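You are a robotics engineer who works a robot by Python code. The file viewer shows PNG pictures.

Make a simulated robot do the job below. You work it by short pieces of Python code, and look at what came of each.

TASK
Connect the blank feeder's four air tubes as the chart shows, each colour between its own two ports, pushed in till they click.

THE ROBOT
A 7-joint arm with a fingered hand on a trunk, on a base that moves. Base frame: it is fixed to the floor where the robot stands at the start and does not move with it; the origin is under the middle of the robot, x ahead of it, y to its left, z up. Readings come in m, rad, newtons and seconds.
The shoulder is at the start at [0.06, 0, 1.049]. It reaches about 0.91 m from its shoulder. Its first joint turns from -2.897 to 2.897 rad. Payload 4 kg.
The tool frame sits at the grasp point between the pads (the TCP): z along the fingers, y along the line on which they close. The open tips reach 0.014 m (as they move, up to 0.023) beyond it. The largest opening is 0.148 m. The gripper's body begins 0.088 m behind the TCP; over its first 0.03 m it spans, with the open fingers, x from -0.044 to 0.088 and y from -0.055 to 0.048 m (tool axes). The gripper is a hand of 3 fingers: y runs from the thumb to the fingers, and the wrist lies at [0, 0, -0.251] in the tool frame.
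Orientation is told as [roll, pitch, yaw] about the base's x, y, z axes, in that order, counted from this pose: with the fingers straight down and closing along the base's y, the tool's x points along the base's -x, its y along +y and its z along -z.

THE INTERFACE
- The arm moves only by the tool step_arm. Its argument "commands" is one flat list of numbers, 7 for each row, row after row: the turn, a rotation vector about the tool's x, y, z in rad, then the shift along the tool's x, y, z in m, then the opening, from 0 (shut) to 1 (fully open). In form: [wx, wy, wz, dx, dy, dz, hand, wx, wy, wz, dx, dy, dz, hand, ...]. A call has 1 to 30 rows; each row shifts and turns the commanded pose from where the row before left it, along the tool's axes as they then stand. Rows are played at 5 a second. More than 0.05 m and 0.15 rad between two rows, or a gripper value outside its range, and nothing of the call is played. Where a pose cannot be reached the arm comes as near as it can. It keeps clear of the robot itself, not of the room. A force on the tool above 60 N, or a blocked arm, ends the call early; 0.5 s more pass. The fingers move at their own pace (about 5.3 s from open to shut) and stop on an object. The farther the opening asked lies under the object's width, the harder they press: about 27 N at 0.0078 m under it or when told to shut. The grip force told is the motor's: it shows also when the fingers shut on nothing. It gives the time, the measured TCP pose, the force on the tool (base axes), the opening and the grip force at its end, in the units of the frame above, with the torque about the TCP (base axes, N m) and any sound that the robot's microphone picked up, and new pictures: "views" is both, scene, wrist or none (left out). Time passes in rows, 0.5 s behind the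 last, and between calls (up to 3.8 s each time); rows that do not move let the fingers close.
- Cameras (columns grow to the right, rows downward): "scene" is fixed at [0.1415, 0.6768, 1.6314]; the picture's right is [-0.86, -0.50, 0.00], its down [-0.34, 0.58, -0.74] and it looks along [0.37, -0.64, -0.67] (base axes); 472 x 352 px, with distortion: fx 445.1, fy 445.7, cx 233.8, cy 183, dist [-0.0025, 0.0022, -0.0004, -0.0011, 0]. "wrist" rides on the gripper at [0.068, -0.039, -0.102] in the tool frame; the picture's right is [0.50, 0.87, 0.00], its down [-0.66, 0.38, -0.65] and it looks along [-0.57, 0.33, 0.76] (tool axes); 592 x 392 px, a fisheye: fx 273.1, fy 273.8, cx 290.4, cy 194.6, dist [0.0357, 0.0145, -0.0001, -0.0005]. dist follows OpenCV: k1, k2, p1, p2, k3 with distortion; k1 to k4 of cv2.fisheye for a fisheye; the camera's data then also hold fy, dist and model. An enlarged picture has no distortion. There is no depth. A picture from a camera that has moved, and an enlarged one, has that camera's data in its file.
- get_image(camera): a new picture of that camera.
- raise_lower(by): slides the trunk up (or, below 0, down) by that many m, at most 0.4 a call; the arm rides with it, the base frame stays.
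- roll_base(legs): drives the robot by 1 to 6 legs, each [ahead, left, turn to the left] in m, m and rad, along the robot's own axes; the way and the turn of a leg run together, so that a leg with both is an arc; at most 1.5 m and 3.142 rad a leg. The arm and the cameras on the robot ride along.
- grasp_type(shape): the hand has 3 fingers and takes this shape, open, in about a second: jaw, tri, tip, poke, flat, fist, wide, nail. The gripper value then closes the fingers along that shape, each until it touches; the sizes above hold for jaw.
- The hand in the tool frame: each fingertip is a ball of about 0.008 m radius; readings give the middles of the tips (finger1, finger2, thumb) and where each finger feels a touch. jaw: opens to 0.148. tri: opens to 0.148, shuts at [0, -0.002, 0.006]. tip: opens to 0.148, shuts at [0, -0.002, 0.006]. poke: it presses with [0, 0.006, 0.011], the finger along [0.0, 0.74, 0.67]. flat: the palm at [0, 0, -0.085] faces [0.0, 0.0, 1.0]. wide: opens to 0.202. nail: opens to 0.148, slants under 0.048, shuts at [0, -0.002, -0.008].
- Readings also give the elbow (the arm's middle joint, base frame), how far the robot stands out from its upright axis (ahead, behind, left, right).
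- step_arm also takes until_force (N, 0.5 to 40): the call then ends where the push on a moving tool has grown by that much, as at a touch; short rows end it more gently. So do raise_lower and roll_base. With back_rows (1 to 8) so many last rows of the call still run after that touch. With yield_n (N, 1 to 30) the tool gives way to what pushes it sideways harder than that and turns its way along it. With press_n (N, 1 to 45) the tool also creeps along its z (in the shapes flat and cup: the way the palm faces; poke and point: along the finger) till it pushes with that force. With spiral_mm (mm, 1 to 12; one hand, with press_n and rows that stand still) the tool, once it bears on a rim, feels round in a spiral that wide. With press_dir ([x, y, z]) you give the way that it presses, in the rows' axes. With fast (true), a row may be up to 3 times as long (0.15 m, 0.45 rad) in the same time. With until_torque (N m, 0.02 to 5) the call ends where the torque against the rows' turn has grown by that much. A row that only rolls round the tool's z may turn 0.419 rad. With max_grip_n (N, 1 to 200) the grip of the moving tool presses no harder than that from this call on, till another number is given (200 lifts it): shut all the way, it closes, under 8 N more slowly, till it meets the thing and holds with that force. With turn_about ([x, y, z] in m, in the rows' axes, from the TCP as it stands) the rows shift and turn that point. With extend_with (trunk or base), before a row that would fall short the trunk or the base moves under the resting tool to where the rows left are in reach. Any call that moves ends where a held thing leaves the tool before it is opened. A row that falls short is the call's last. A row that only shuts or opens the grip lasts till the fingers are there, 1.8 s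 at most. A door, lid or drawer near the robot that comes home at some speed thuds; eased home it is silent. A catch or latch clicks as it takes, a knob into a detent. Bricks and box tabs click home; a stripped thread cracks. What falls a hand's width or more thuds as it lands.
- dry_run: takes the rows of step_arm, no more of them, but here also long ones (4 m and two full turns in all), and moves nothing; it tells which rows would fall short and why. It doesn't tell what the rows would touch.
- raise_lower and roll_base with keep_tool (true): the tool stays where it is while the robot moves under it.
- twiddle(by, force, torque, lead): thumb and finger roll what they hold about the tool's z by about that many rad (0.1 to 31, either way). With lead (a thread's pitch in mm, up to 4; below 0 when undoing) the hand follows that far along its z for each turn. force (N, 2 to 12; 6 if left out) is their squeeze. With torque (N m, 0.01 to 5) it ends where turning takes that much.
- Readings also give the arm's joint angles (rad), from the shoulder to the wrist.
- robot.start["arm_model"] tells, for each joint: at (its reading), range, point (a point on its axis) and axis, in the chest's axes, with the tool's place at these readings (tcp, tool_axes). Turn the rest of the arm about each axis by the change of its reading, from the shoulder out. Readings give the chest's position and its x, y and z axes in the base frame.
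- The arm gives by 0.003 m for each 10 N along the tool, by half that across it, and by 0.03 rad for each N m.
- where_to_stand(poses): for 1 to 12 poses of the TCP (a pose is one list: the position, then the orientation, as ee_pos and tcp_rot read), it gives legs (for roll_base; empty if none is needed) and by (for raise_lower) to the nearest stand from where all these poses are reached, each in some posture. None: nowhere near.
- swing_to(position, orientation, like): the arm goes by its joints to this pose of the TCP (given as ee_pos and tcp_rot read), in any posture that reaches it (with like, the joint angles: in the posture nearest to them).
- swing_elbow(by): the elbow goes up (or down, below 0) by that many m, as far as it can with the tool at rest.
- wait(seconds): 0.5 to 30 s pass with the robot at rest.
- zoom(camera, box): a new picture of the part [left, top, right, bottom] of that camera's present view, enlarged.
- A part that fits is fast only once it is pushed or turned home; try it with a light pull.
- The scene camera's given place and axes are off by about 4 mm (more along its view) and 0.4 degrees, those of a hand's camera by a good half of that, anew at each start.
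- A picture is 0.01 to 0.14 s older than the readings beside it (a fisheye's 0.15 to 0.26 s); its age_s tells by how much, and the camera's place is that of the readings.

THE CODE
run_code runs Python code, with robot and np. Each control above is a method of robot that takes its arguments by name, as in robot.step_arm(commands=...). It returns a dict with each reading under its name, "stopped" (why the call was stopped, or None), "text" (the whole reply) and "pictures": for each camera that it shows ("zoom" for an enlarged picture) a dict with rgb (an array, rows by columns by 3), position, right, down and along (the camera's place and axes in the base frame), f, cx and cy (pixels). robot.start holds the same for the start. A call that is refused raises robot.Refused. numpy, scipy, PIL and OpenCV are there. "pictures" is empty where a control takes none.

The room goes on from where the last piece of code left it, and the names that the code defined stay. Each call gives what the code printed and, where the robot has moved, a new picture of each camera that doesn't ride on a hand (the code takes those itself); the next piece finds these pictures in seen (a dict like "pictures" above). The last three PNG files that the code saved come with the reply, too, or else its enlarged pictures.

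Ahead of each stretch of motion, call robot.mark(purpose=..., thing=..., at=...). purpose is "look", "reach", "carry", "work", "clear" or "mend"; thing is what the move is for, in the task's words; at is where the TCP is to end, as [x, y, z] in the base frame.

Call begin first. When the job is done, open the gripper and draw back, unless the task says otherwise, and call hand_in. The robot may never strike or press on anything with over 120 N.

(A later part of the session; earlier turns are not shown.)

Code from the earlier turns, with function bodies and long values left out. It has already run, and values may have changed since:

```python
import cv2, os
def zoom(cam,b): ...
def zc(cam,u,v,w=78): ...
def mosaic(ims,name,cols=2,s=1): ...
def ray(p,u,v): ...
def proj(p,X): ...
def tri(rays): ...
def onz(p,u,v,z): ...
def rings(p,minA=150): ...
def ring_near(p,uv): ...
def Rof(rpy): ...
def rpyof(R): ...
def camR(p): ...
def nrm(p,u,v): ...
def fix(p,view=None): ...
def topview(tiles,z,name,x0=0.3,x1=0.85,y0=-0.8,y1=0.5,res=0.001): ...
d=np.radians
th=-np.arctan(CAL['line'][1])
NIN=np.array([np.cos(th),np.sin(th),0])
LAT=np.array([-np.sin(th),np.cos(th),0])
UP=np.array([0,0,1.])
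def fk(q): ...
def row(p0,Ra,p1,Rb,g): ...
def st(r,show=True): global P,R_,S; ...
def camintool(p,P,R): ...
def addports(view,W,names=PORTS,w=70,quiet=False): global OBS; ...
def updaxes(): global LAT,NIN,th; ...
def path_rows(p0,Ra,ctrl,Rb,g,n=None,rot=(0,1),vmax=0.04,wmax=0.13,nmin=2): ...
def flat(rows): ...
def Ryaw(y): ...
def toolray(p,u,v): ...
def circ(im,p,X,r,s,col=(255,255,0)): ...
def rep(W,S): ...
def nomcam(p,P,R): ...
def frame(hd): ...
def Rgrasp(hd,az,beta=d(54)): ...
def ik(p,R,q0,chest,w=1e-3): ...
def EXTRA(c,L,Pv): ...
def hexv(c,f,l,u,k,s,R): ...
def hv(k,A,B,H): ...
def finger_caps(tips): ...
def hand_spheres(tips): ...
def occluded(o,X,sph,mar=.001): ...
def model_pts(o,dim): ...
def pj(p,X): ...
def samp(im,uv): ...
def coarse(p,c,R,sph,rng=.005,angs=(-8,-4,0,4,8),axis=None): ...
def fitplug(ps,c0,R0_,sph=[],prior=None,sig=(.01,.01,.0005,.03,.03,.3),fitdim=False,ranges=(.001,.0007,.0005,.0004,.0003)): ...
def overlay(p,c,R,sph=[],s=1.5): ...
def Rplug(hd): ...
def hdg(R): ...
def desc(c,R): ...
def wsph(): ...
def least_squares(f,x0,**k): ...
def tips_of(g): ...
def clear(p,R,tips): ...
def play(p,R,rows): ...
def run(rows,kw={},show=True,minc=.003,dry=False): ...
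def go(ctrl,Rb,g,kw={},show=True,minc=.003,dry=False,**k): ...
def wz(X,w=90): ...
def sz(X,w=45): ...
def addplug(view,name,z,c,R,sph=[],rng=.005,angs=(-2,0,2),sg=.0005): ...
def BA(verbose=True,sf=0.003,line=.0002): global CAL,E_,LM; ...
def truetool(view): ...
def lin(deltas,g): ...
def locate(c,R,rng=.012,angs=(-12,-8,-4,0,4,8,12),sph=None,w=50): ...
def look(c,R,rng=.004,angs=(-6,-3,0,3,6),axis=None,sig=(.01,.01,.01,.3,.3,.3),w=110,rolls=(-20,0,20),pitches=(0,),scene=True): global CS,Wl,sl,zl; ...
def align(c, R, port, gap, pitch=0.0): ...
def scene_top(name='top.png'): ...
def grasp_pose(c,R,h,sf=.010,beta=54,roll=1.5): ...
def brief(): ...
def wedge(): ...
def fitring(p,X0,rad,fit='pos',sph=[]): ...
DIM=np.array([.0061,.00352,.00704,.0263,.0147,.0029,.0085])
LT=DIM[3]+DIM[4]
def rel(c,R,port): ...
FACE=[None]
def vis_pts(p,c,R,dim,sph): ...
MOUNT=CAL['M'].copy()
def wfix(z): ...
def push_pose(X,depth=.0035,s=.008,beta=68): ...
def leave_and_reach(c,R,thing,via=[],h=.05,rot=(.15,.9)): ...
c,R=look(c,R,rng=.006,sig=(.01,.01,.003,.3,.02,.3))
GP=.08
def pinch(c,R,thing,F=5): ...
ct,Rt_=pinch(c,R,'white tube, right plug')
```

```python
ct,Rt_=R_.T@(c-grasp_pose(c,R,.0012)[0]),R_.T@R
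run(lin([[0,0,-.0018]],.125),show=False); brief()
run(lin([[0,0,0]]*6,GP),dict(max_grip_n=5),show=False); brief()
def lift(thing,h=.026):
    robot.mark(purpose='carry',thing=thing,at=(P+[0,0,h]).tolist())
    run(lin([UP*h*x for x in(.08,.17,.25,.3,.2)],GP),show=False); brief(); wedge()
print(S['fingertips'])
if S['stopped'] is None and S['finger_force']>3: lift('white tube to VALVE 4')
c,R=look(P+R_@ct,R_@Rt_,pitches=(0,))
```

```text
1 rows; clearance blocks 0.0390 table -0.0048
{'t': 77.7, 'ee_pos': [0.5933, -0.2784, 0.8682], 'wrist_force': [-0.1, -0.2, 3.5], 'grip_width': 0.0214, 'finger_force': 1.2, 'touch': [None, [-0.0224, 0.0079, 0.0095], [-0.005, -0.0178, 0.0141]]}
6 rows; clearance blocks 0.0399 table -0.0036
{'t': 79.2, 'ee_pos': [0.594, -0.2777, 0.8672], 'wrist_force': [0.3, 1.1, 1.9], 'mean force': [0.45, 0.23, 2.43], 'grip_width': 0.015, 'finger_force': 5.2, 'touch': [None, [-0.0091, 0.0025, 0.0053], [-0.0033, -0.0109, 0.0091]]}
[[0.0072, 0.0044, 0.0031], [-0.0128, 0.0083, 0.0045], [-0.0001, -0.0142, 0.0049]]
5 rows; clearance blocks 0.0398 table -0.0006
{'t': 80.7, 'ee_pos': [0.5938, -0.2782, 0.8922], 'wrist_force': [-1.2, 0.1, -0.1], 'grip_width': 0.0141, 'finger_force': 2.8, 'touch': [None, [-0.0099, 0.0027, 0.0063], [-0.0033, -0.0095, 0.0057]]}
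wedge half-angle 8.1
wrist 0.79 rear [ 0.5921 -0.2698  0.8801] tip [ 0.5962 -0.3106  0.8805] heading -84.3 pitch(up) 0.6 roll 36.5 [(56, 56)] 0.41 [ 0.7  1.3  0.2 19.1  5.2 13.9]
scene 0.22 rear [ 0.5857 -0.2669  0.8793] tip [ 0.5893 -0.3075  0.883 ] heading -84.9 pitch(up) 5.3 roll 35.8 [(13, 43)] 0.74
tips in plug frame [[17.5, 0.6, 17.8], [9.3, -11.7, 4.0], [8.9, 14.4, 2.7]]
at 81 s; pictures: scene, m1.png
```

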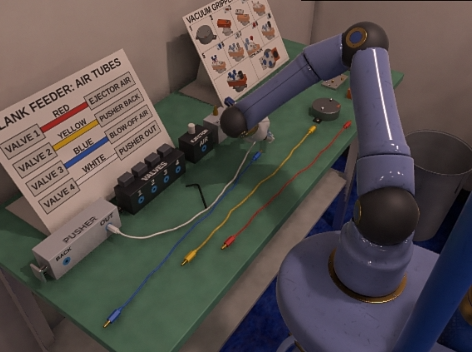

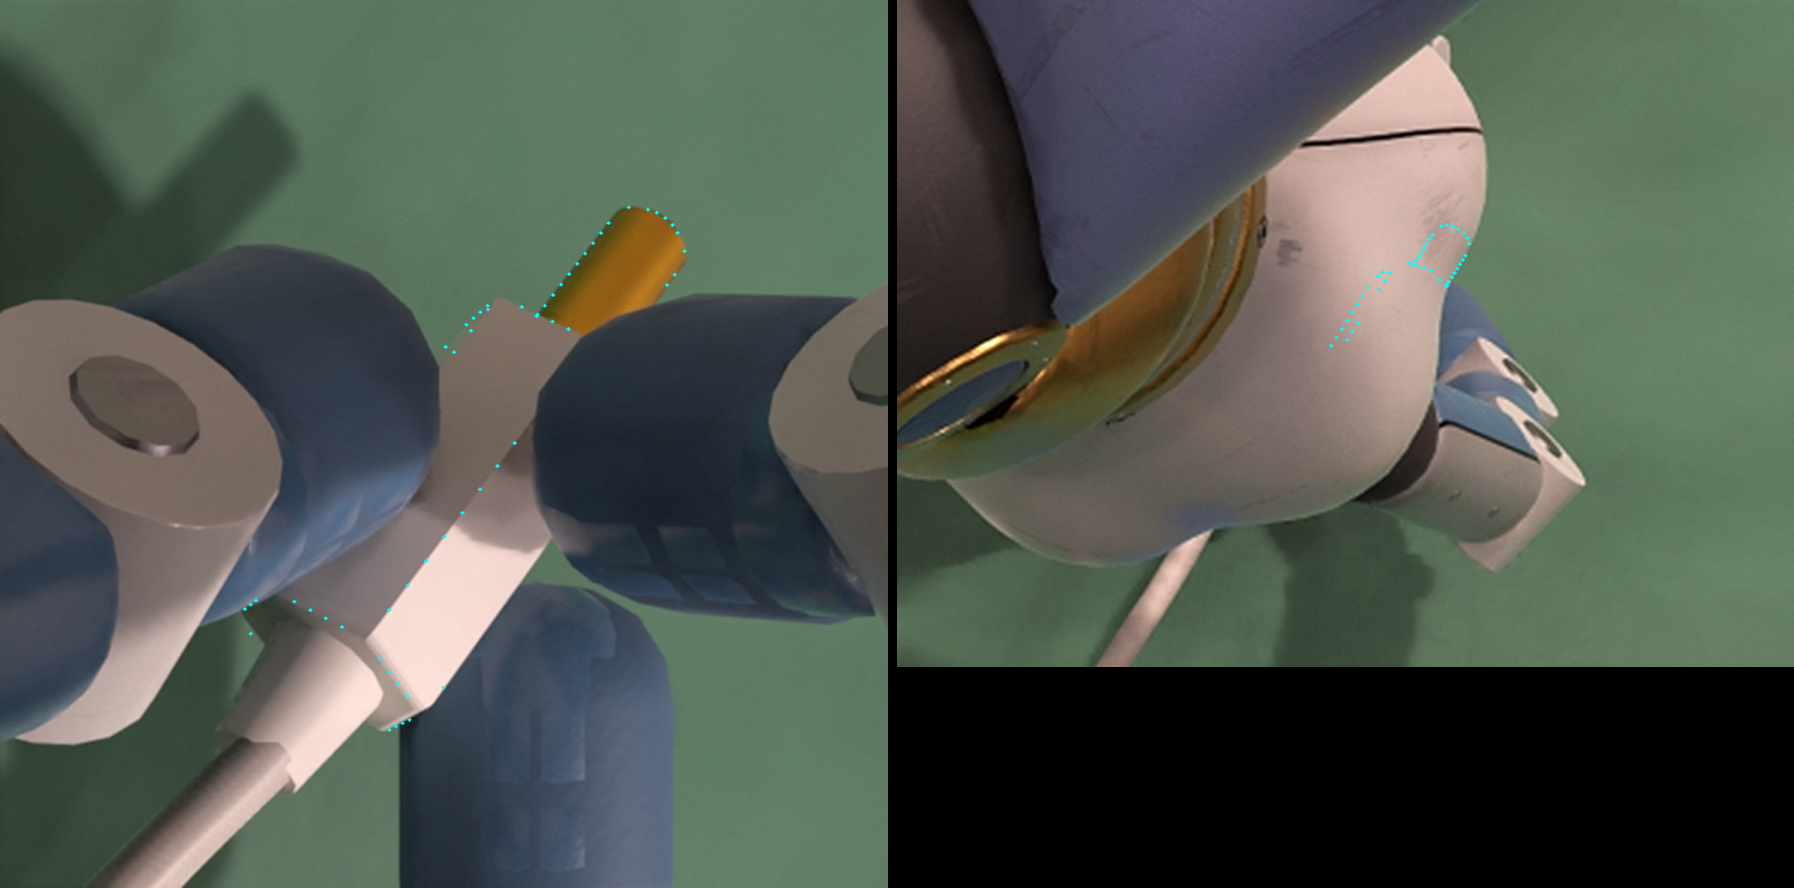

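```python
MOUNT[2]-=.001
c,R=look(c,R,rolls=(0,))
GP=.055
ct,Rt_=R_.T@(c-P),R_.T@R
tg,Rg=align(c,R,LM['v4'],.008); print(tg)
robot.mark(purpose='carry',thing='white tube to VALVE 4',at=tg.tolist())
go([[.60,-.2,.90],tg-NIN*.045-LAT*.01+UP*.005,tg],Rg,GP,kw=dict(max_grip_n=4),rot=(0,.7),vmax=.02,wmax=.11,show=False); brief(); wedge(); print(S['joint angles'])
c,R=look(P+R_@ct,R_@Rt_,rolls=(0,),pitches=(0,-10,10),angs=(-12,-8,-4,0,4,8,12)); X=rel(c,R,'v4'); mosaic([Wl['rgb']],'w0.png',1,2); scene_top()
```

```text
wrist 0.80 rear [ 0.5928 -0.2691  0.8812] tip [ 0.5968 -0.3099  0.8815] heading -84.3 pitch(up) 0.4 roll 36.3 [(58, 58)] 0.33 [ 0.7  1.2  0.4 18.8  5.4 12.9]
scene 0.19 rear [ 0.5856 -0.2665  0.8801] tip [ 0.5898 -0.3072  0.8816] heading -84.0 pitch(up) 2.1 roll 36.2 [(9, 45)] 0.73
tips in plug frame [[18.1, -0.1, 16.7], [9.9, -12.4, 2.9], [9.6, 13.7, 1.6]]
[ 0.6663 -0.0144  0.8921]
28 rows; clearance blocks 0.0215 table 0.0223
{'t': 86.6, 'ee_pos': [0.6678, -0.0145, 0.8924], 'wrist_force': [0.5, -0.2, 0.2], 'grip_width': 0.0135, 'finger_force': 2.6, 'touch': [None, [-0.01, 0.0019, 0.0064], [-0.0042, -0.0094, 0.0076]]}
wedge half-angle 5.1
[1.194, 0.833, 1.154, 2.456, 0.468, -0.78, 0.04]
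wrist 0.80 rear [ 0.6593 -0.0144  0.8815] tip [ 0.7003 -0.0161  0.88  ] heading -2.4 pitch(up) -2.2 roll 39.4 [(62, 64)] 0.47 [ 0.8  1.   0.3 20.9  5.6 15.4]
scene 0.76 rear [ 0.6585 -0.0171  0.8813] tip [ 0.6995 -0.0181  0.8807] heading -1.4 pitch(up) -0.8 roll 39.5 [(61, 68)] 0.51
tips in plug frame [[17.4, -0.4, 16.5], [8.6, -13.6, 0.3], [9.4, 13.9, 1.5]]
ring [ 0.7087 -0.0156  0.8803] 107 rms 0.16 | tip-port: in -8.3 left -1.2 up -0.4 mm, yaw 2.3 pitch -2.2
at 87 s; pictures: scene, m1.png, w0.png, top.png
```

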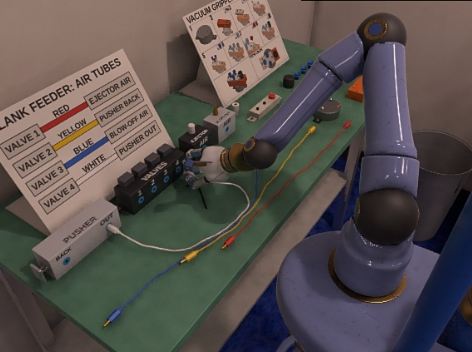

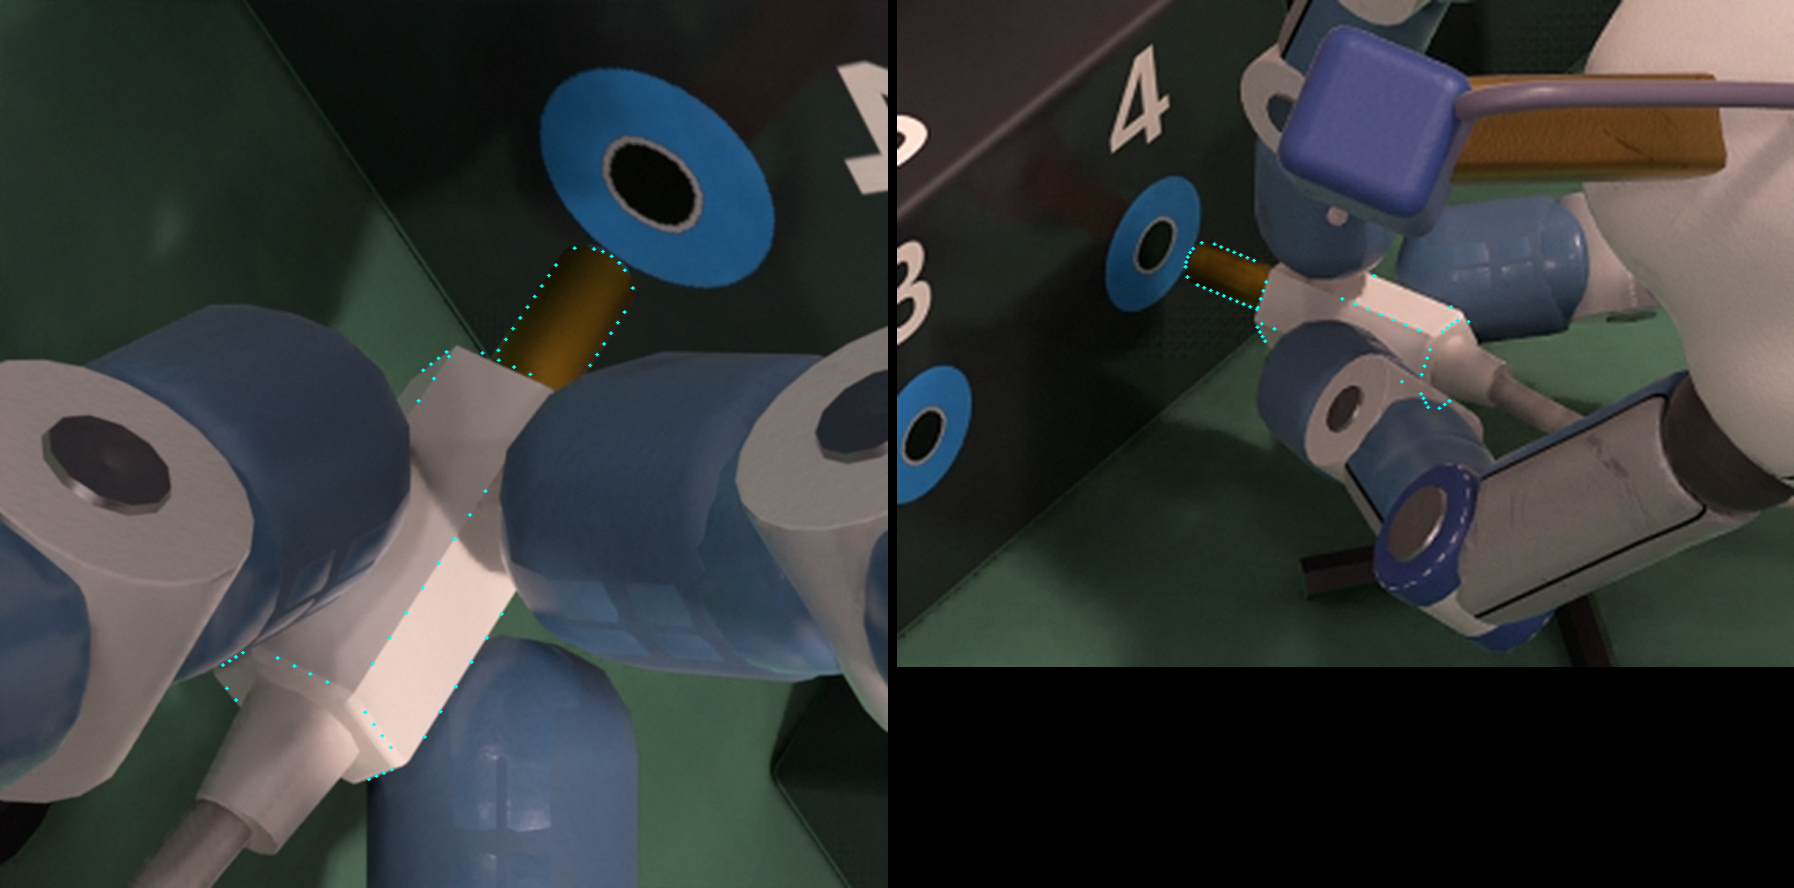

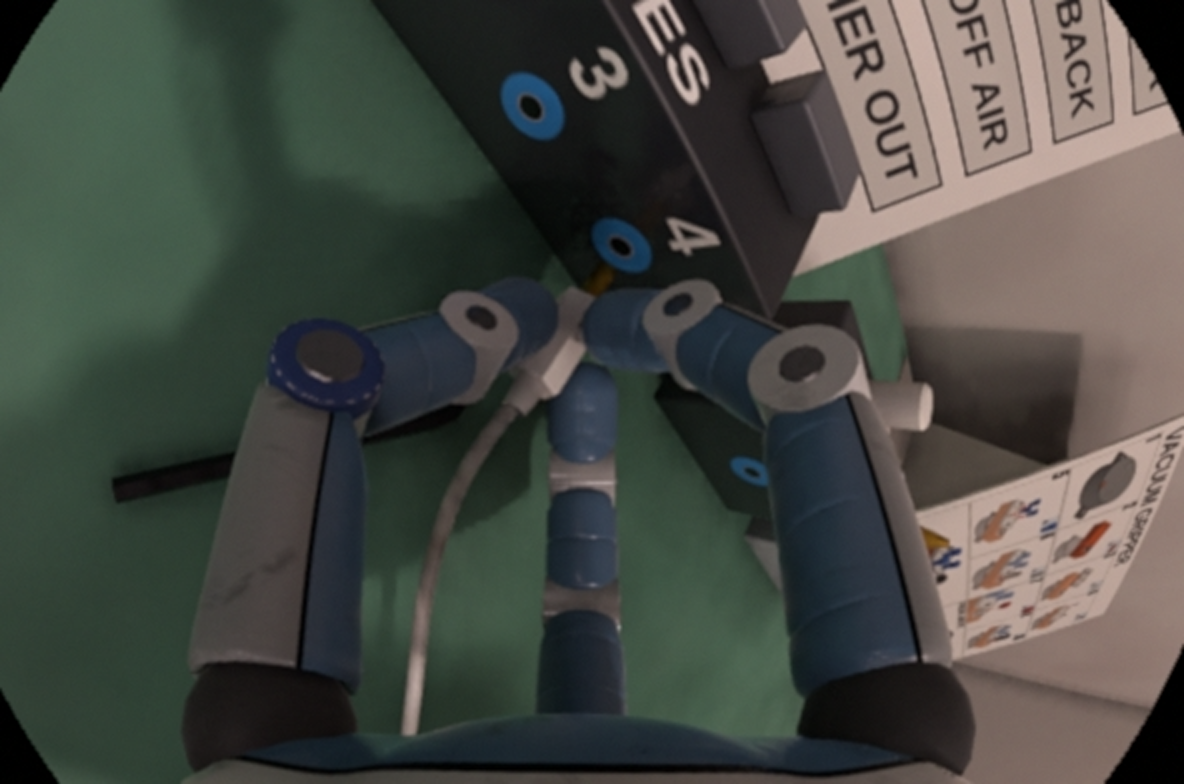

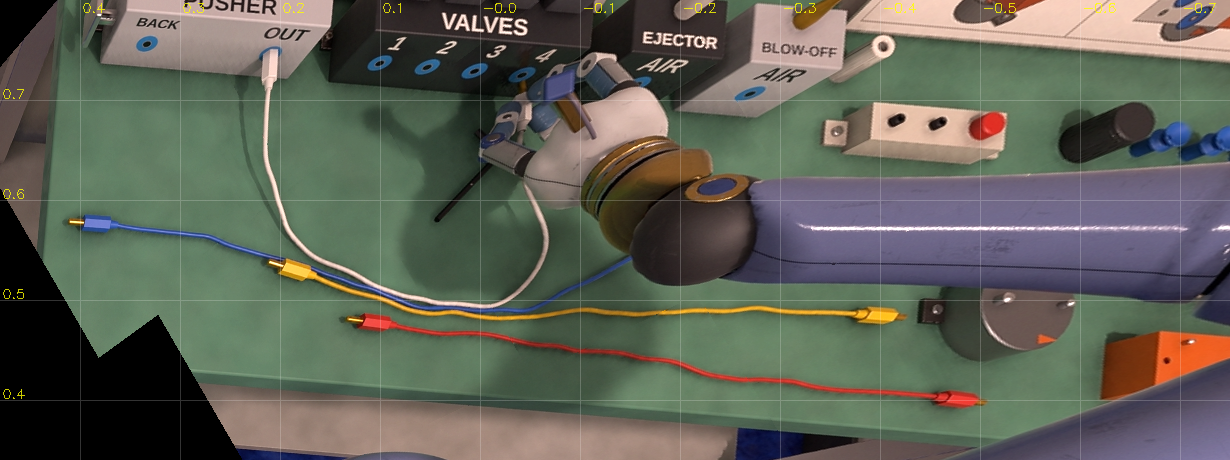

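```python
def to_mouth(c,R,X,port,thing):
    ct,Rt_=R_.T@(c-P),R_.T@R; tg,Rg=align(c,R,X,.002)
    robot.mark(purpose='carry',thing=thing,at=tg.tolist())
    go([tg],Rg,GP,n=3,show=False); brief()
    c,R=look(P+R_@ct,R_@Rt_,rolls=(0,)); return c,R,rel(c,R,port)
def start_in(c,R,X,port,thing,depth=.005):
    e=c+R[:,0]*LT-X; lat=-(e-NIN*(e@NIN))*.8; n=depth-e@NIN
    assert np.linalg.norm(lat)<.002
    robot.mark(purpose='work',thing=thing,at=(P+lat+NIN*n).tolist())
    run(lin([lat+NIN*n*.1,NIN*n*.2,NIN*n*.25,NIN*n*.25,NIN*n*.2,[0,0,0],[0,0,0]],GP),minc=-1,show=False); brief()
    FACE[0]=.036
    c,R=look(c+lat+NIN*(.0035-e@NIN),R,rolls=(0,)); return c,R,rel(c,R,port)
c,R,X=to_mouth(c,R,X,'v4','white tube to VALVE 4'); os.replace('m1.png','m0.png')
c,R,X=start_in(c,R,X,'v4','white tube into VALVE 4')
tg,Rg=push_pose(X); go([tg],Rg,.17,n=5,dry=True)
```

```text
3 rows; clearance blocks 0.0148 table 0.0199
{'t': 87.5, 'ee_pos': [0.6722, -0.0132, 0.8915], 'wrist_force': [0.0, 0.2, 0.7], 'grip_width': 0.0135, 'finger_force': 3.5, 'touch': [None, [-0.0102, 0.0017, 0.0065], [-0.0039, -0.0101, 0.0071]]}
wrist 0.82 rear [ 0.6641 -0.0132  0.8794] tip [ 0.705  -0.0159  0.8809] heading -3.7 pitch(up) 2.0 roll 40.0 [(63, 66)] 0.39 [ 0.6  0.9  0.3 19.5  4.7 11.6]
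scene 0.75 rear [ 0.6666 -0.0168  0.8773] tip [ 0.7075 -0.0181  0.8797] heading -1.9 pitch(up) 3.3 roll 38.1 [(62, 62)] 0.55
tips in plug frame [[16.7, -0.2, 18.1], [8.4, -13.3, 1.6], [9.6, 14.1, 2.7]]
ring [ 0.7068 -0.0172  0.88  ] 77 rms 0.28 | tip-port: in -1.8 left 1.2 up 0.9 mm, yaw 1.0 pitch 2.0
7 rows; clearance blocks 0.0096 table 0.0192
{'t': 89.4, 'ee_pos': [0.6778, -0.0145, 0.89], 'wrist_force': [-3.1, 0.0, 0.2], 'mean force': [-2.23, -0.08, -0.01], 'grip_width': 0.0128, 'finger_force': 3.1, 'touch': [None, [-0.0101, 0.0021, 0.0059], [-0.003, -0.0103, 0.0076]]}
wrist 0.84 rear [ 0.6684 -0.0146  0.8764] tip [ 0.7091 -0.0169  0.8802] heading -3.3 pitch(up) 5.3 roll 38.8 [(36, 38)] 0.32 [ 0.7  1.3  0.4 27.2 10.3 37.9]
scene 0.77 rear [ 0.6706 -0.0171  0.8761] tip [ 0.7114 -0.0197  0.8794] heading -3.6 pitch(up) 4.5 roll 36.7 [(33, 34)] 0.28
tips in plug frame [[17.0, 0.0, 17.7], [8.9, -12.8, 5.3], [11.7, 11.9, 4.7]]
ring [ 0.705  -0.0167  0.88  ] 61 rms 0.16 | tip-port: in 4.1 left 0.1 up 0.2 mm, yaw 1.4 pitch 5.3
5 rows; clearance blocks 0.0043 table 0.0065
every row is in reach
fingertips at the last pose, as now bent (base frame): [[0.679, -0.014, 0.889], [0.674, -0.027, 0.875], [0.677, -0.002, 0.874]]
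at 89 s; pictures: scene, m0.png, m1.png
```

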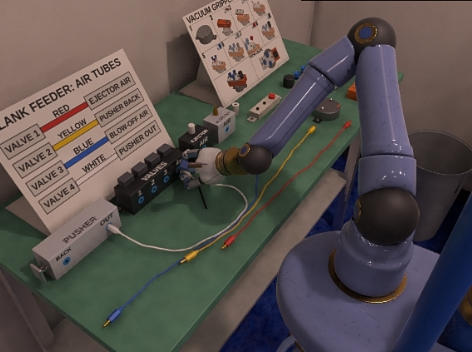

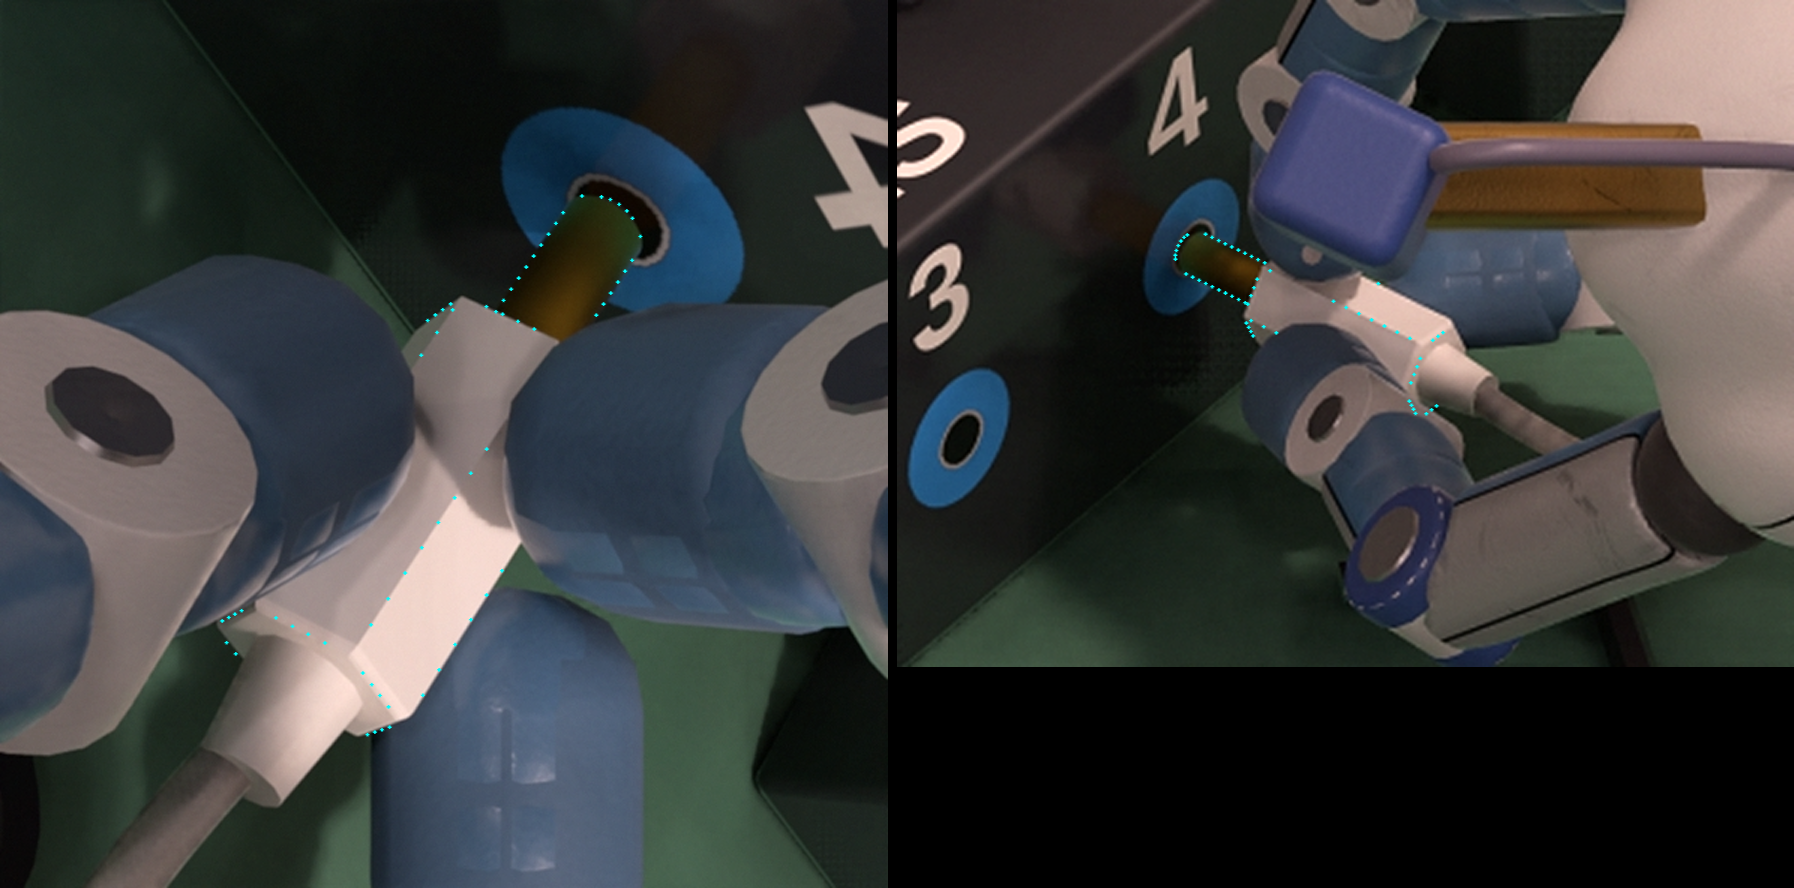

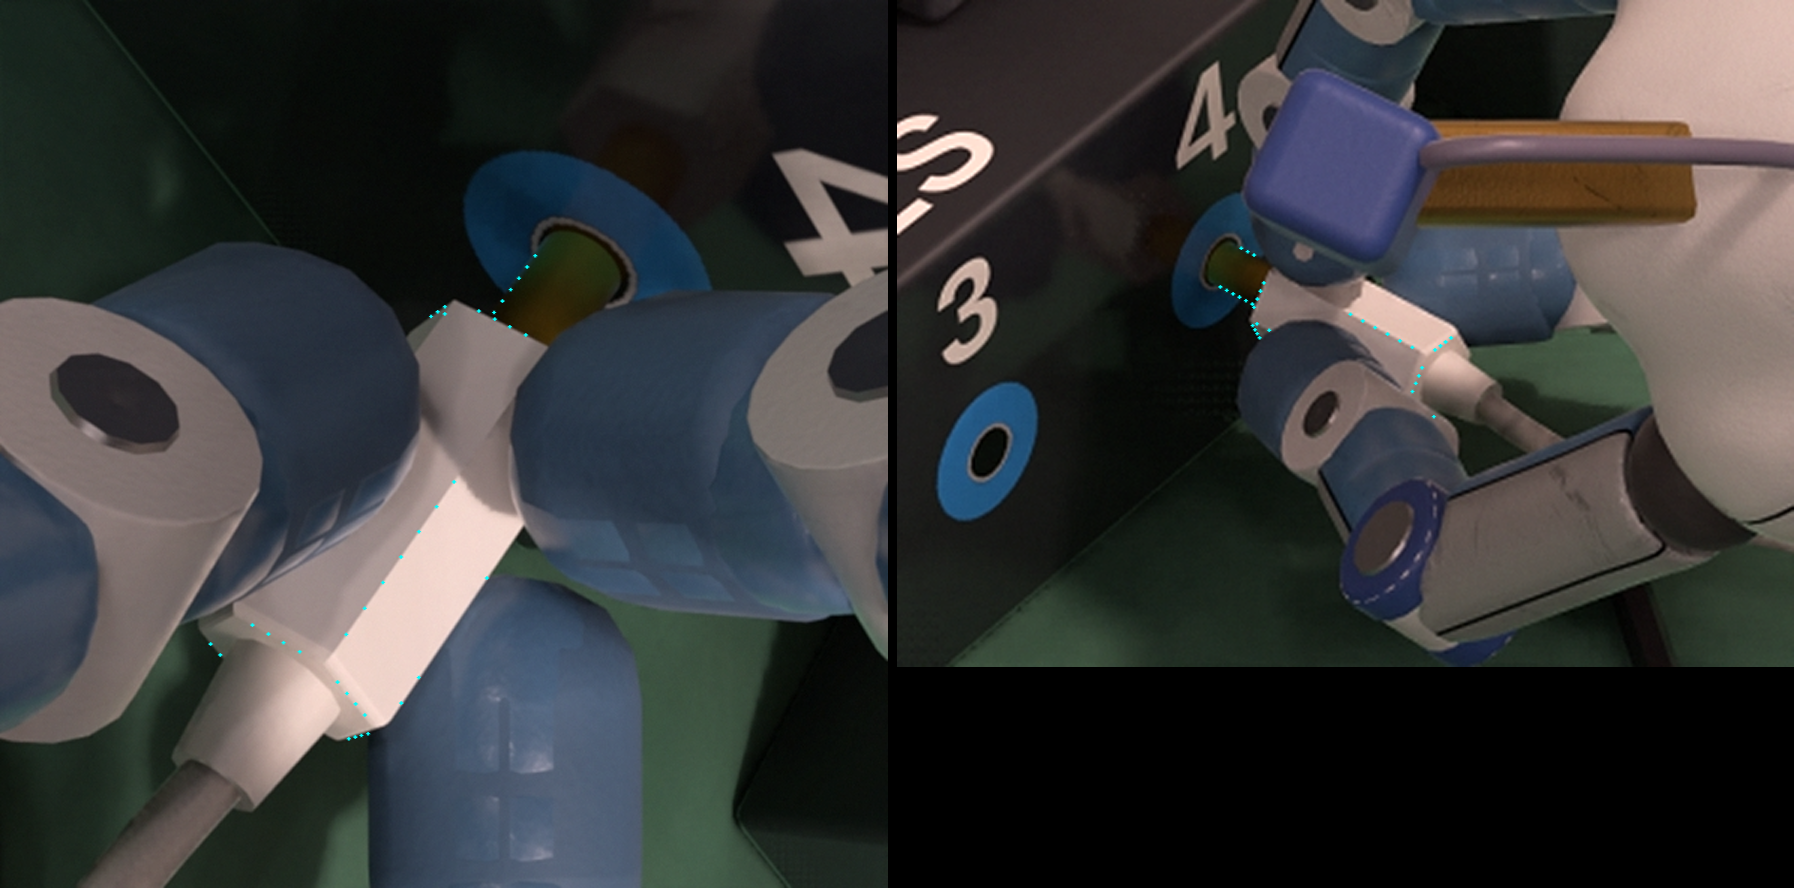

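```python
def regrip(c,R,X,port,thing,beta=65):
    tg,Rg=push_pose(X,beta=beta,s=.0075)
    robot.mark(purpose='work',thing=thing,at=tg.tolist())
    run(lin([[0,0,0],-NIN*.0005],.16)+path_rows(P,R_,[tg],Rg,.16,n=4),show=False,minc=0); brief()
    c,R=look(c,R,rolls=(0,)); return c,R,rel(c,R,port)
c,R,X=regrip(c,R,X,'v4','white tube into VALVE 4'); print(push_pose(X,beta=65,s=.0075)[0]-P)
```

```text
6 rows; clearance blocks 0.0037 table 0.0079
{'t': 91.9, 'ee_pos': [0.6719, -0.0128, 0.8829], 'wrist_force': [0.1, -0.9, 0.9], 'grip_width': 0.0232, 'finger_force': 0.0}
wrist 0.85 rear [ 0.6688 -0.0147  0.8749] tip [ 0.7094 -0.0158  0.88  ] heading -1.6 pitch(up) 7.1 roll 35.2 [(80, 84)] 0.33 [ 0.6  0.8  0.2 11.2  5.9 17.4]
scene 0.76 rear [ 0.6689 -0.0163  0.8767] tip [ 0.7095 -0.0175  0.8815] heading -1.7 pitch(up) 6.9 roll 35.2 [(71, 76)] 0.35
tips in plug frame [[16.7, 1.2, 23.6], [3.3, -15.7, -3.2], [5.5, 19.3, -3.5]]
ring [ 0.7057 -0.0158  0.8796] 57 rms 0.19 | tip-port: in 3.7 left 0.2 up 0.4 mm, yaw 3.1 pitch 7.1
[-0.0006 -0.0001 -0.0012]
at 92 s; pictures: scene, m1.png
```

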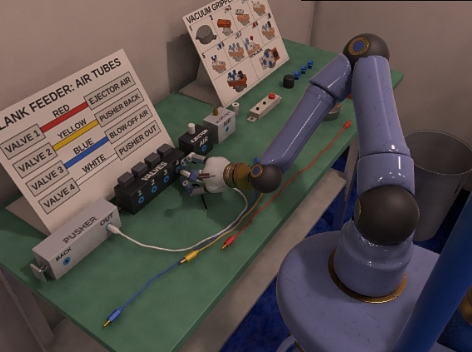

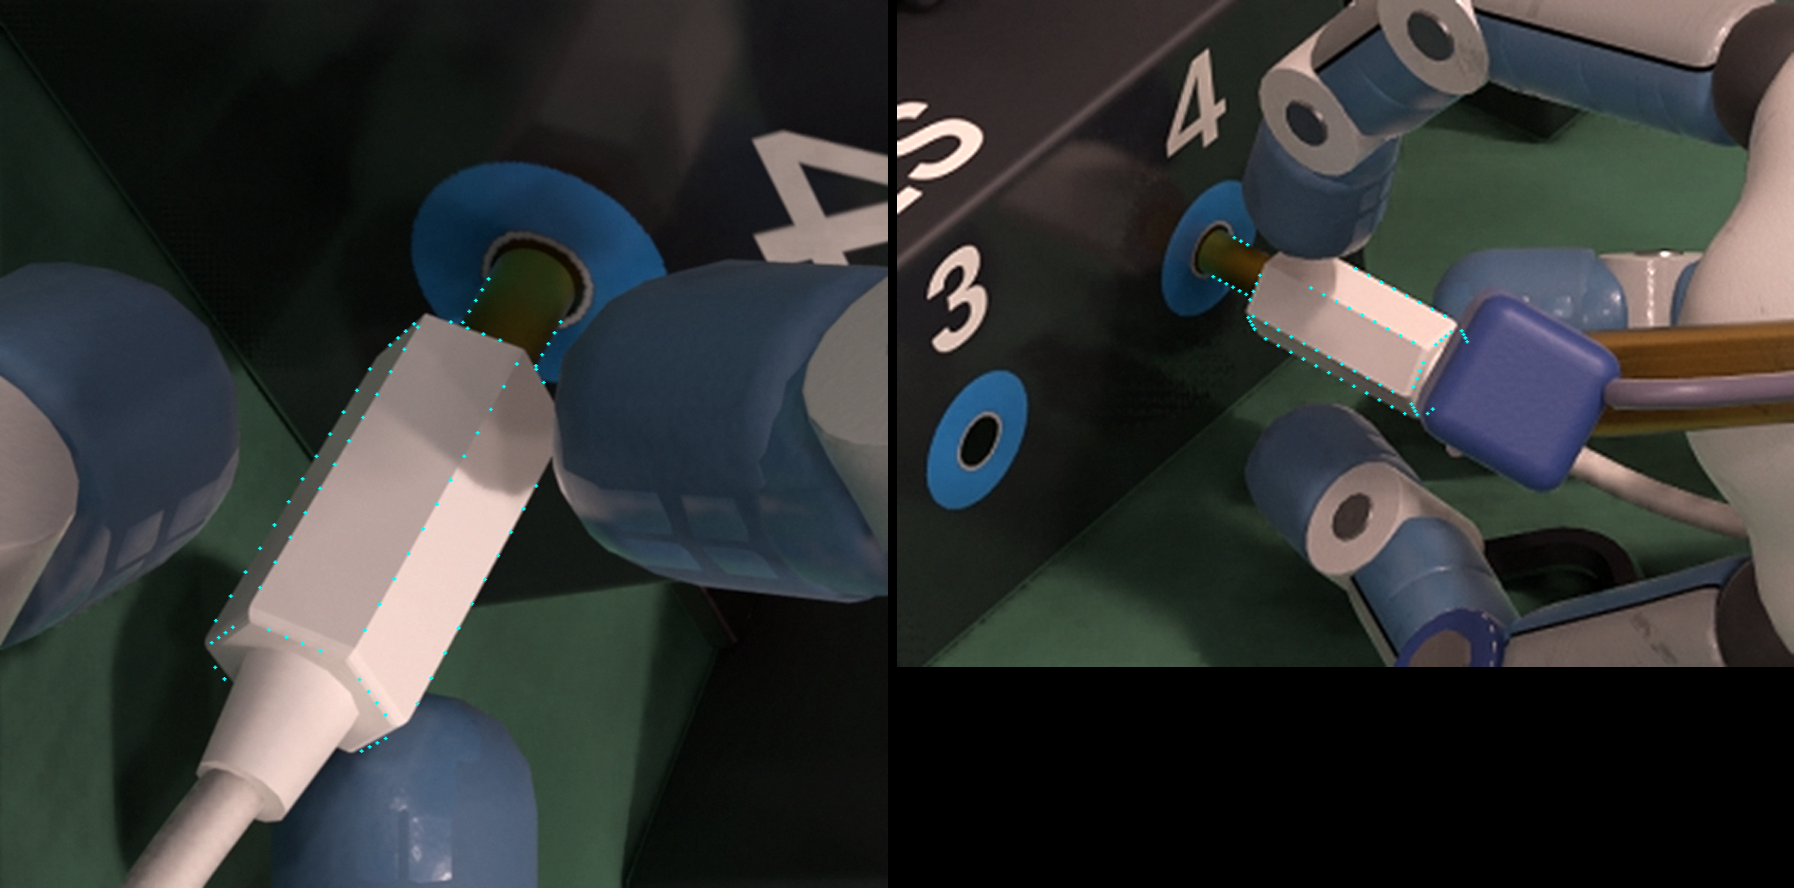

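```python
def grip3(c,R,X):
    t=np.array([P+R_@np.array(x) for x in tips_of(.16)]); m=(t[1]+t[2])/2-c; e=np.array([m@NIN,m@LAT,m[2]])
    dl=NIN*(.0042-e[0])+LAT*(.0012-e[1])+UP*(-.0058-e[2]); print('centre by',dl)
    run(lin([dl],.16)+lin([[0,0,0]]*4,0.),dict(max_grip_n=18),show=False,minc=0); brief()
    assert S.get('touch') and all(S['touch'])
    m=X-(c+R[:,0]*.008); return LAT*(m@LAT+.0005)+UP*(m[2]-.0007)
def push_home(lat,n=.016):
    P0=P.copy()
    run(lin([lat/3+NIN*.0007]*3+[NIN*.002]*4+[NIN*(n-.0101)/5]*5,0.),dict(until_force=16),minc=-1,show=False); brief(); print('went',(P-P0)@NIN)
    return 'snap' in str(S.get('heard')) or 'click' in str(S.get('heard'))
def pull():
    n=(5.5-np.array(S['wrist_force'])@NIN)/2100
    run(lin([-NIN*n/3]*3+[[0,0,0]]*2,0.),minc=-1,show=False); brief()
lat=grip3(c,R,X); print(lat)
if push_home(lat): pull()
FACE[0]=.027
c,R=look(X-NIN*.0265,Rplug(th)@Rplug(hdg(R)).T@R,rolls=(0,),pitches=(-7,)); print('gap',(X-c)@NIN-DIM[3]); scene_top()
```

```text
centre by [-0.0001 -0.001  -0.0022]
5 rows; clearance blocks 0.0125 table 0.0063
{'t': 93.8, 'ee_pos': [0.672, -0.0145, 0.8814], 'wrist_force': [1.3, 1.0, 2.3], 'mean force': [0.51, 0.0, 1.41], 'grip_width': 0.0093, 'finger_force': 12.7, 'touch': [[0.0084, 0.0051, 0.0101], [-0.0073, 0.0039, 0.0054], [0.0002, -0.0065, 0.0055]]}
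[0.0002 0.002  0.003 ]
12 rows; clearance blocks -0.0002 table 0.0105
{'t': 96.6, 'ee_pos': [0.6834, -0.0127, 0.885], 'wrist_force': [-10.1, -1.8, 0.4], 'grip_width': 0.0095, 'finger_force': 18.1, 'touch': [[0.0059, 0.0051, 0.0098], [-0.0083, 0.0042, 0.0054], [-0.0008, -0.0073, 0.005]]}
went 0.011213328931793833
wrist 0.92 rear [ 0.6791 -0.0134  0.882 ] tip [ 0.7198 -0.0181  0.8801] heading -6.6 pitch(up) -2.6 roll 39.8 [(33, 33)] 0.16 [ 1.2  1.5  0.4 21.2  7.9 22.2]
scene 0.80 rear [ 0.679  -0.0153  0.8815] tip [ 0.7196 -0.0202  0.8793] heading -6.8 pitch(up) -3.2 roll 39.8 [(34, 36)] 0.23
tips in plug frame [[12.8, -0.2, 11.0], [6.7, -9.8, -6.2], [6.1, 10.7, -4.4]]
gap 0.00044165533118667444
at 97 s; pictures: scene, m1.png, top.png
```

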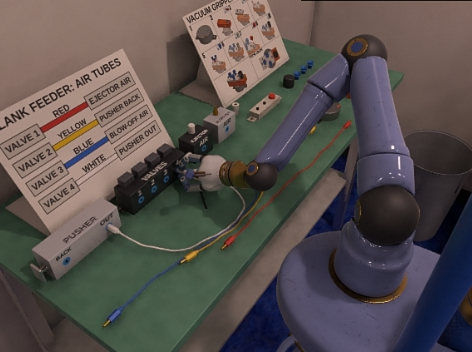

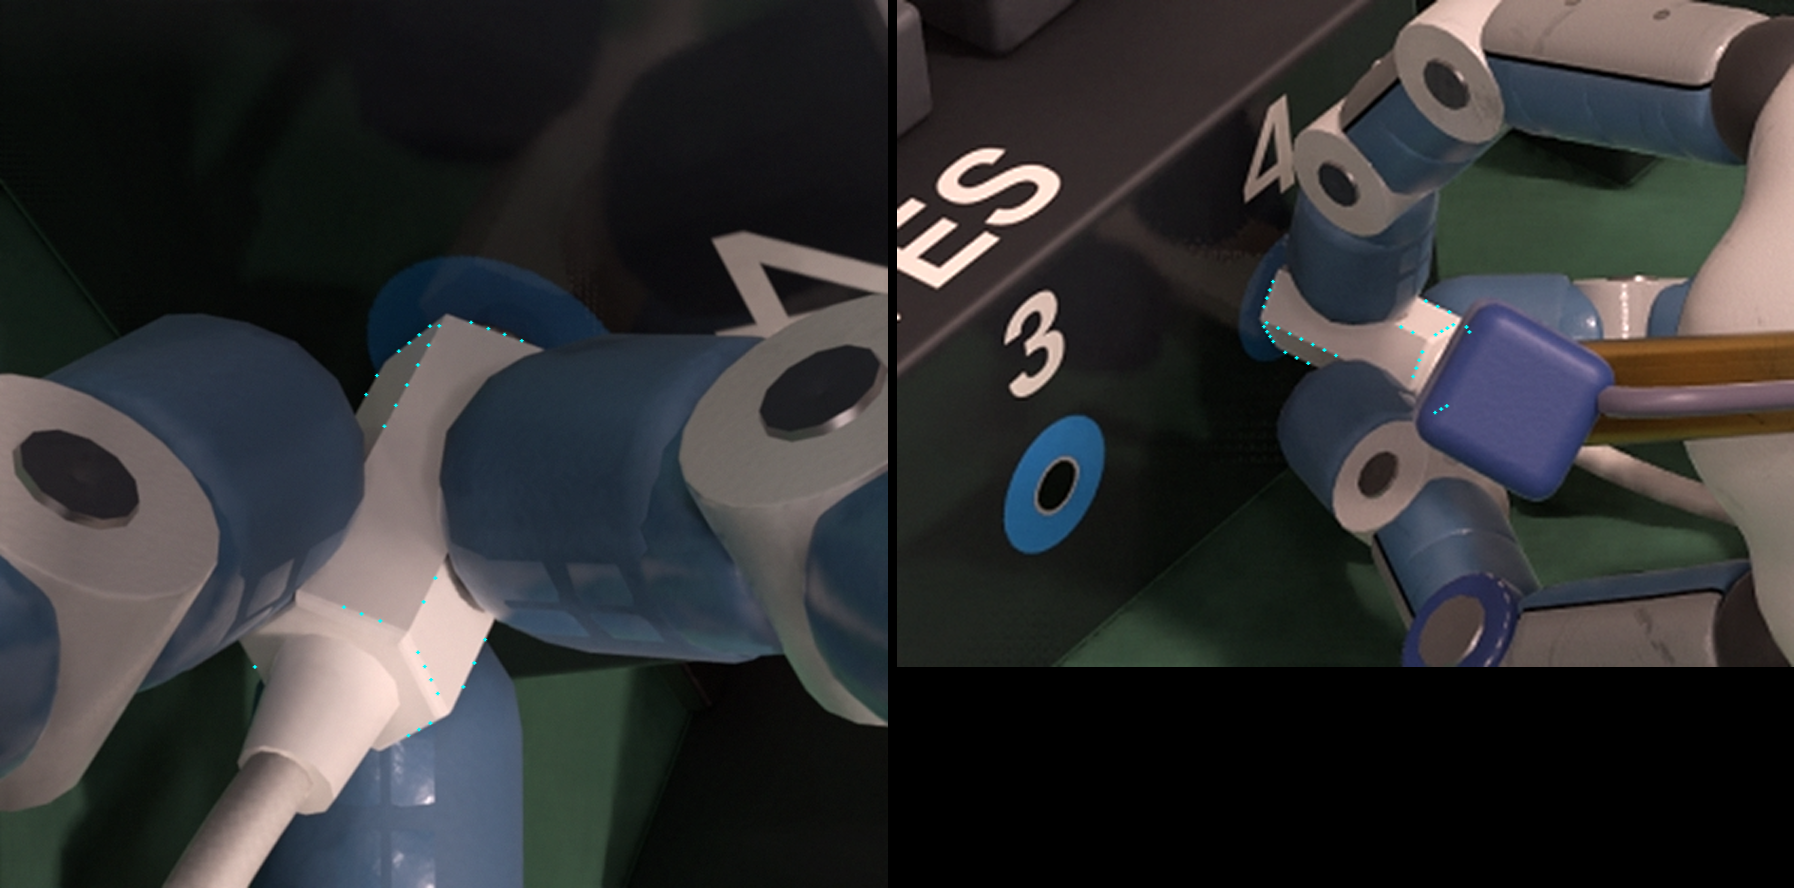

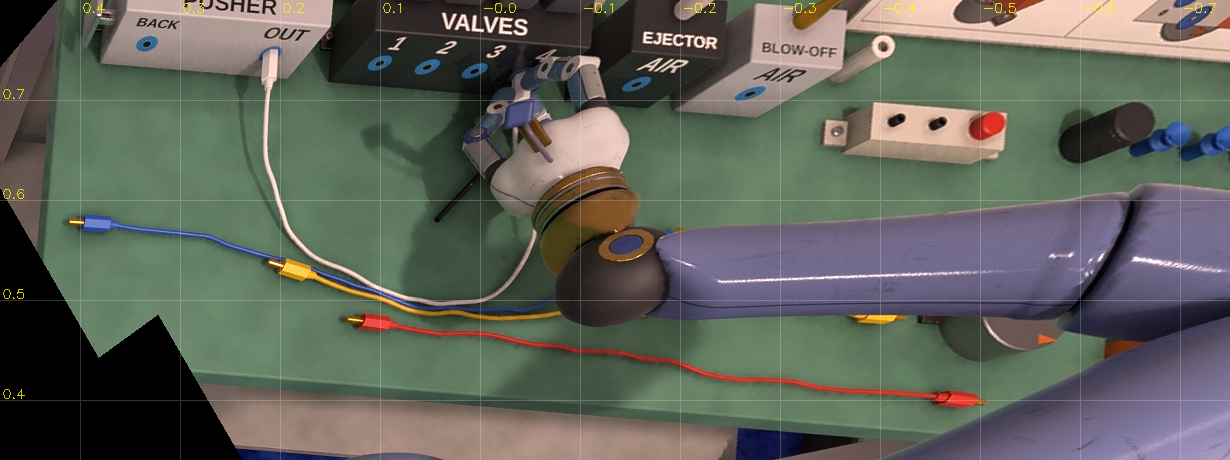

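```python
def more(lat=np.zeros(3),n=.003):
    run(lin([lat/3+NIN*n/3]*3+[[0,0,0]],0.),dict(until_force=9),minc=-1,show=False); brief()
    return 'snap' in S['text'] or 'click' in S['text']
print(S['text'][-200:])
if more(-LAT*.0008-UP*.001): pull()
c,R=look(c,R,rolls=(0,)); print('gap',(X-c)@NIN-DIM[3])
```

```text
106]
robot x, y, heading: [0.1179, 0.0499, -0.0]
stands out: [0.582, 0.331, 0.32, 0.335]
chest position: [0.1196, 0.0486, 1.0486]
chest axes: [[1.0, 0.0, 0.0009], [0.0, 1.0, 0.0], [-0.0009, 0.0, 1.0]]
4 rows; clearance blocks 0.0030 table 0.0120
{'t': 97.6, 'ee_pos': [0.6851, -0.0142, 0.885], 'wrist_force': [-15.2, 0.4, 3.7], 'grip_width': 0.0113, 'finger_force': 17.8, 'touch': [[0.0065, 0.0046, 0.0101], [-0.0078, 0.0031, 0.0044], [-0.0003, -0.0069, 0.0053]], 'heard': 'snap'}
5 rows; clearance blocks 0.0074 table 0.0130
{'t': 99.1, 'ee_pos': [0.6828, -0.0134, 0.8831], 'wrist_force': [5.2, -1.3, 3.4], 'mean force': [5.06, -0.5, 3.18], 'grip_width': 0.0104, 'finger_force': 17.8, 'touch': [[0.007, 0.0051, 0.0096], [-0.0063, 0.0041, 0.005], [-0.0003, -0.0072, 0.0057]]}
wrist 0.93 rear [ 0.6795 -0.014   0.881 ] tip [ 0.7203 -0.0173  0.8796] heading -4.6 pitch(up) -1.9 roll 37.0 [(35, 35)] 0.26 [ 1.5  1.6  0.2 21.8  8.6 21.9]
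scene 0.87 rear [ 0.6806 -0.0172  0.8805] tip [ 0.7214 -0.0204  0.879 ] heading -4.5 pitch(up) -2.2 roll 36.8 [(39, 40)] 0.36
tips in plug frame [[13.1, 1.4, 11.7], [5.5, -11.1, -5.8], [5.1, 10.5, -5.7]]
gap 3.0601240352770565e-05
at 99 s; pictures: scene, m1.png
```

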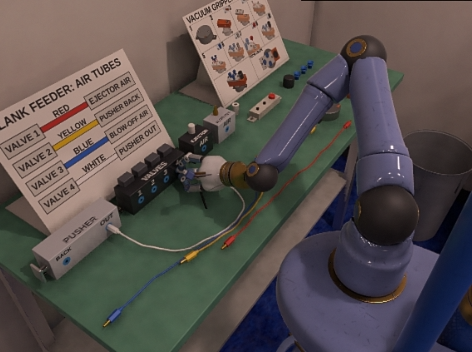

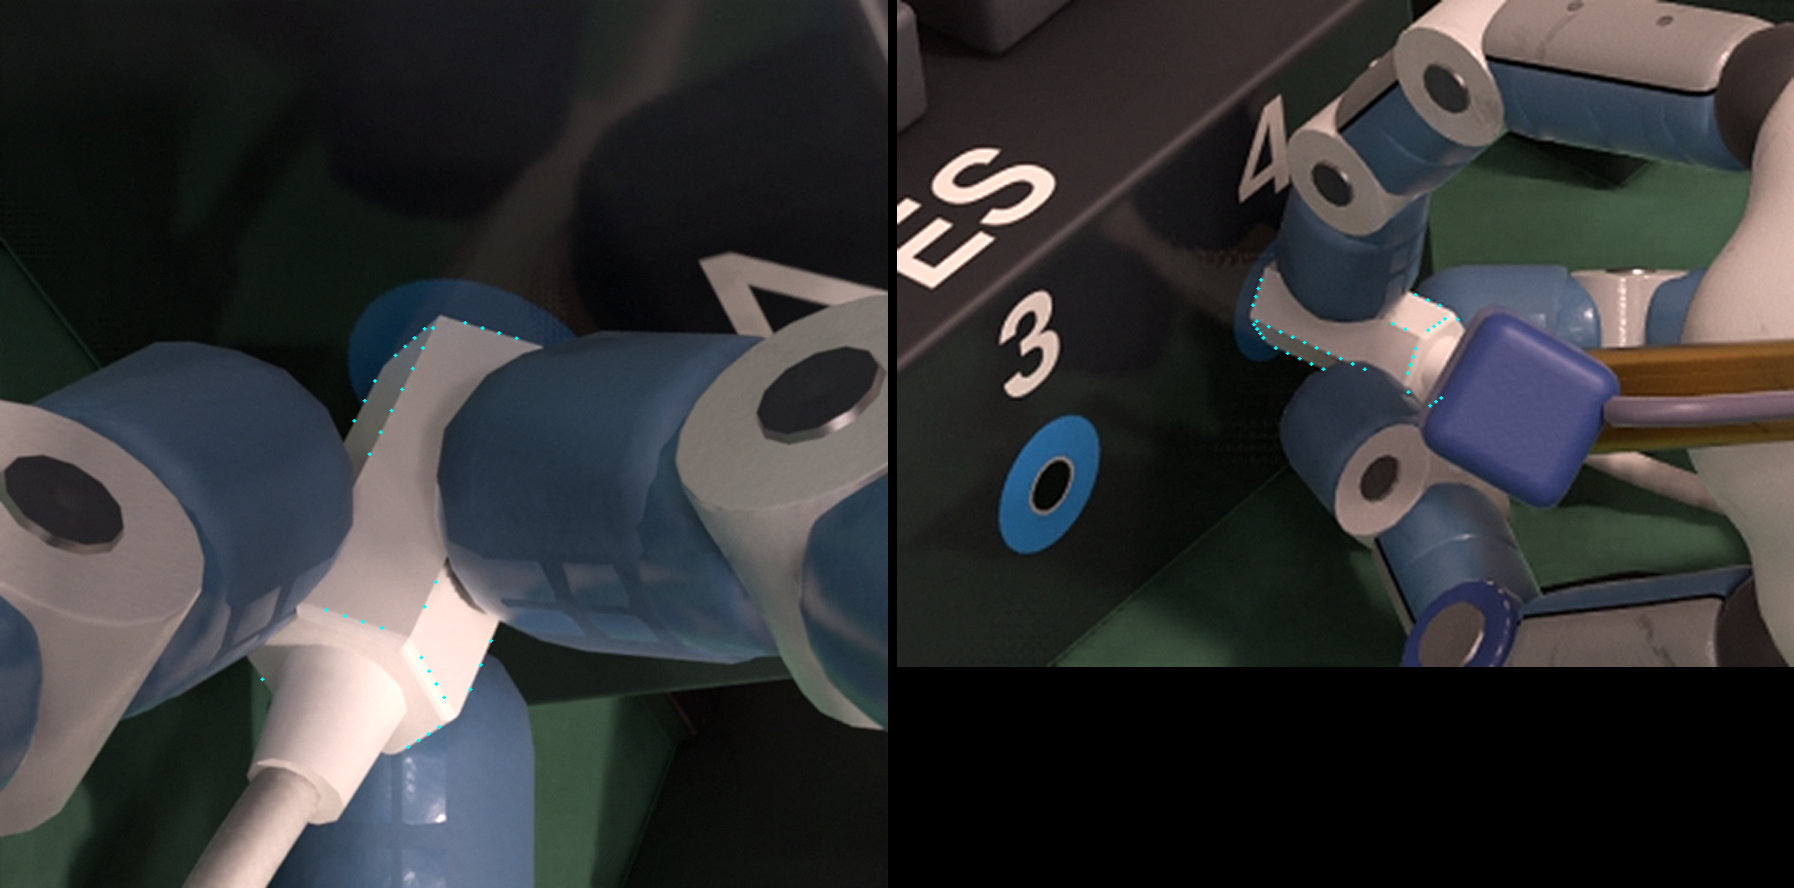

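```python
FACE[0]=None
def leave():
    up=P-NIN*.012+UP*.03
    robot.mark(purpose='clear',thing='connected plug',at=up.tolist())
    run(lin([[0,0,0]]*2,.18)+path_rows(P,R_,[P-NIN*.01+UP*.004,up],R_,.18,n=4),dict(max_grip_n=1),minc=-.003,show=False); brief()
def reach(c,R,thing,via=[],h=.05,rot=(.1,.9),hov=.017):
    tg,Rg=grasp_pose(c,R,hov)
    robot.mark(purpose='reach',thing=thing,at=tg.tolist())
    go([P+UP*(h-.025)-NIN*.02]+via+[tg+UP*(h+.01),tg],Rg,.16,rot=rot,show=False); brief(); print(S['joint angles'])
leave()
s=fix(sz([.555,-.17,.856],70)); mosaic([np.clip(s['rgb']*1.4,0,255).astype(np.uint8)],'m2.png',1,2); scene_top()
```

```text
6 rows; clearance blocks 0.0011 table 0.0083
{'t': 102.3, 'ee_pos': [0.6695, -0.0131, 0.9126], 'wrist_force': [-0.1, 0.1, 0.0], 'grip_width': 0.0266, 'finger_force': 0.0}
at 102 s; pictures: scene, m2.png, top.png
```

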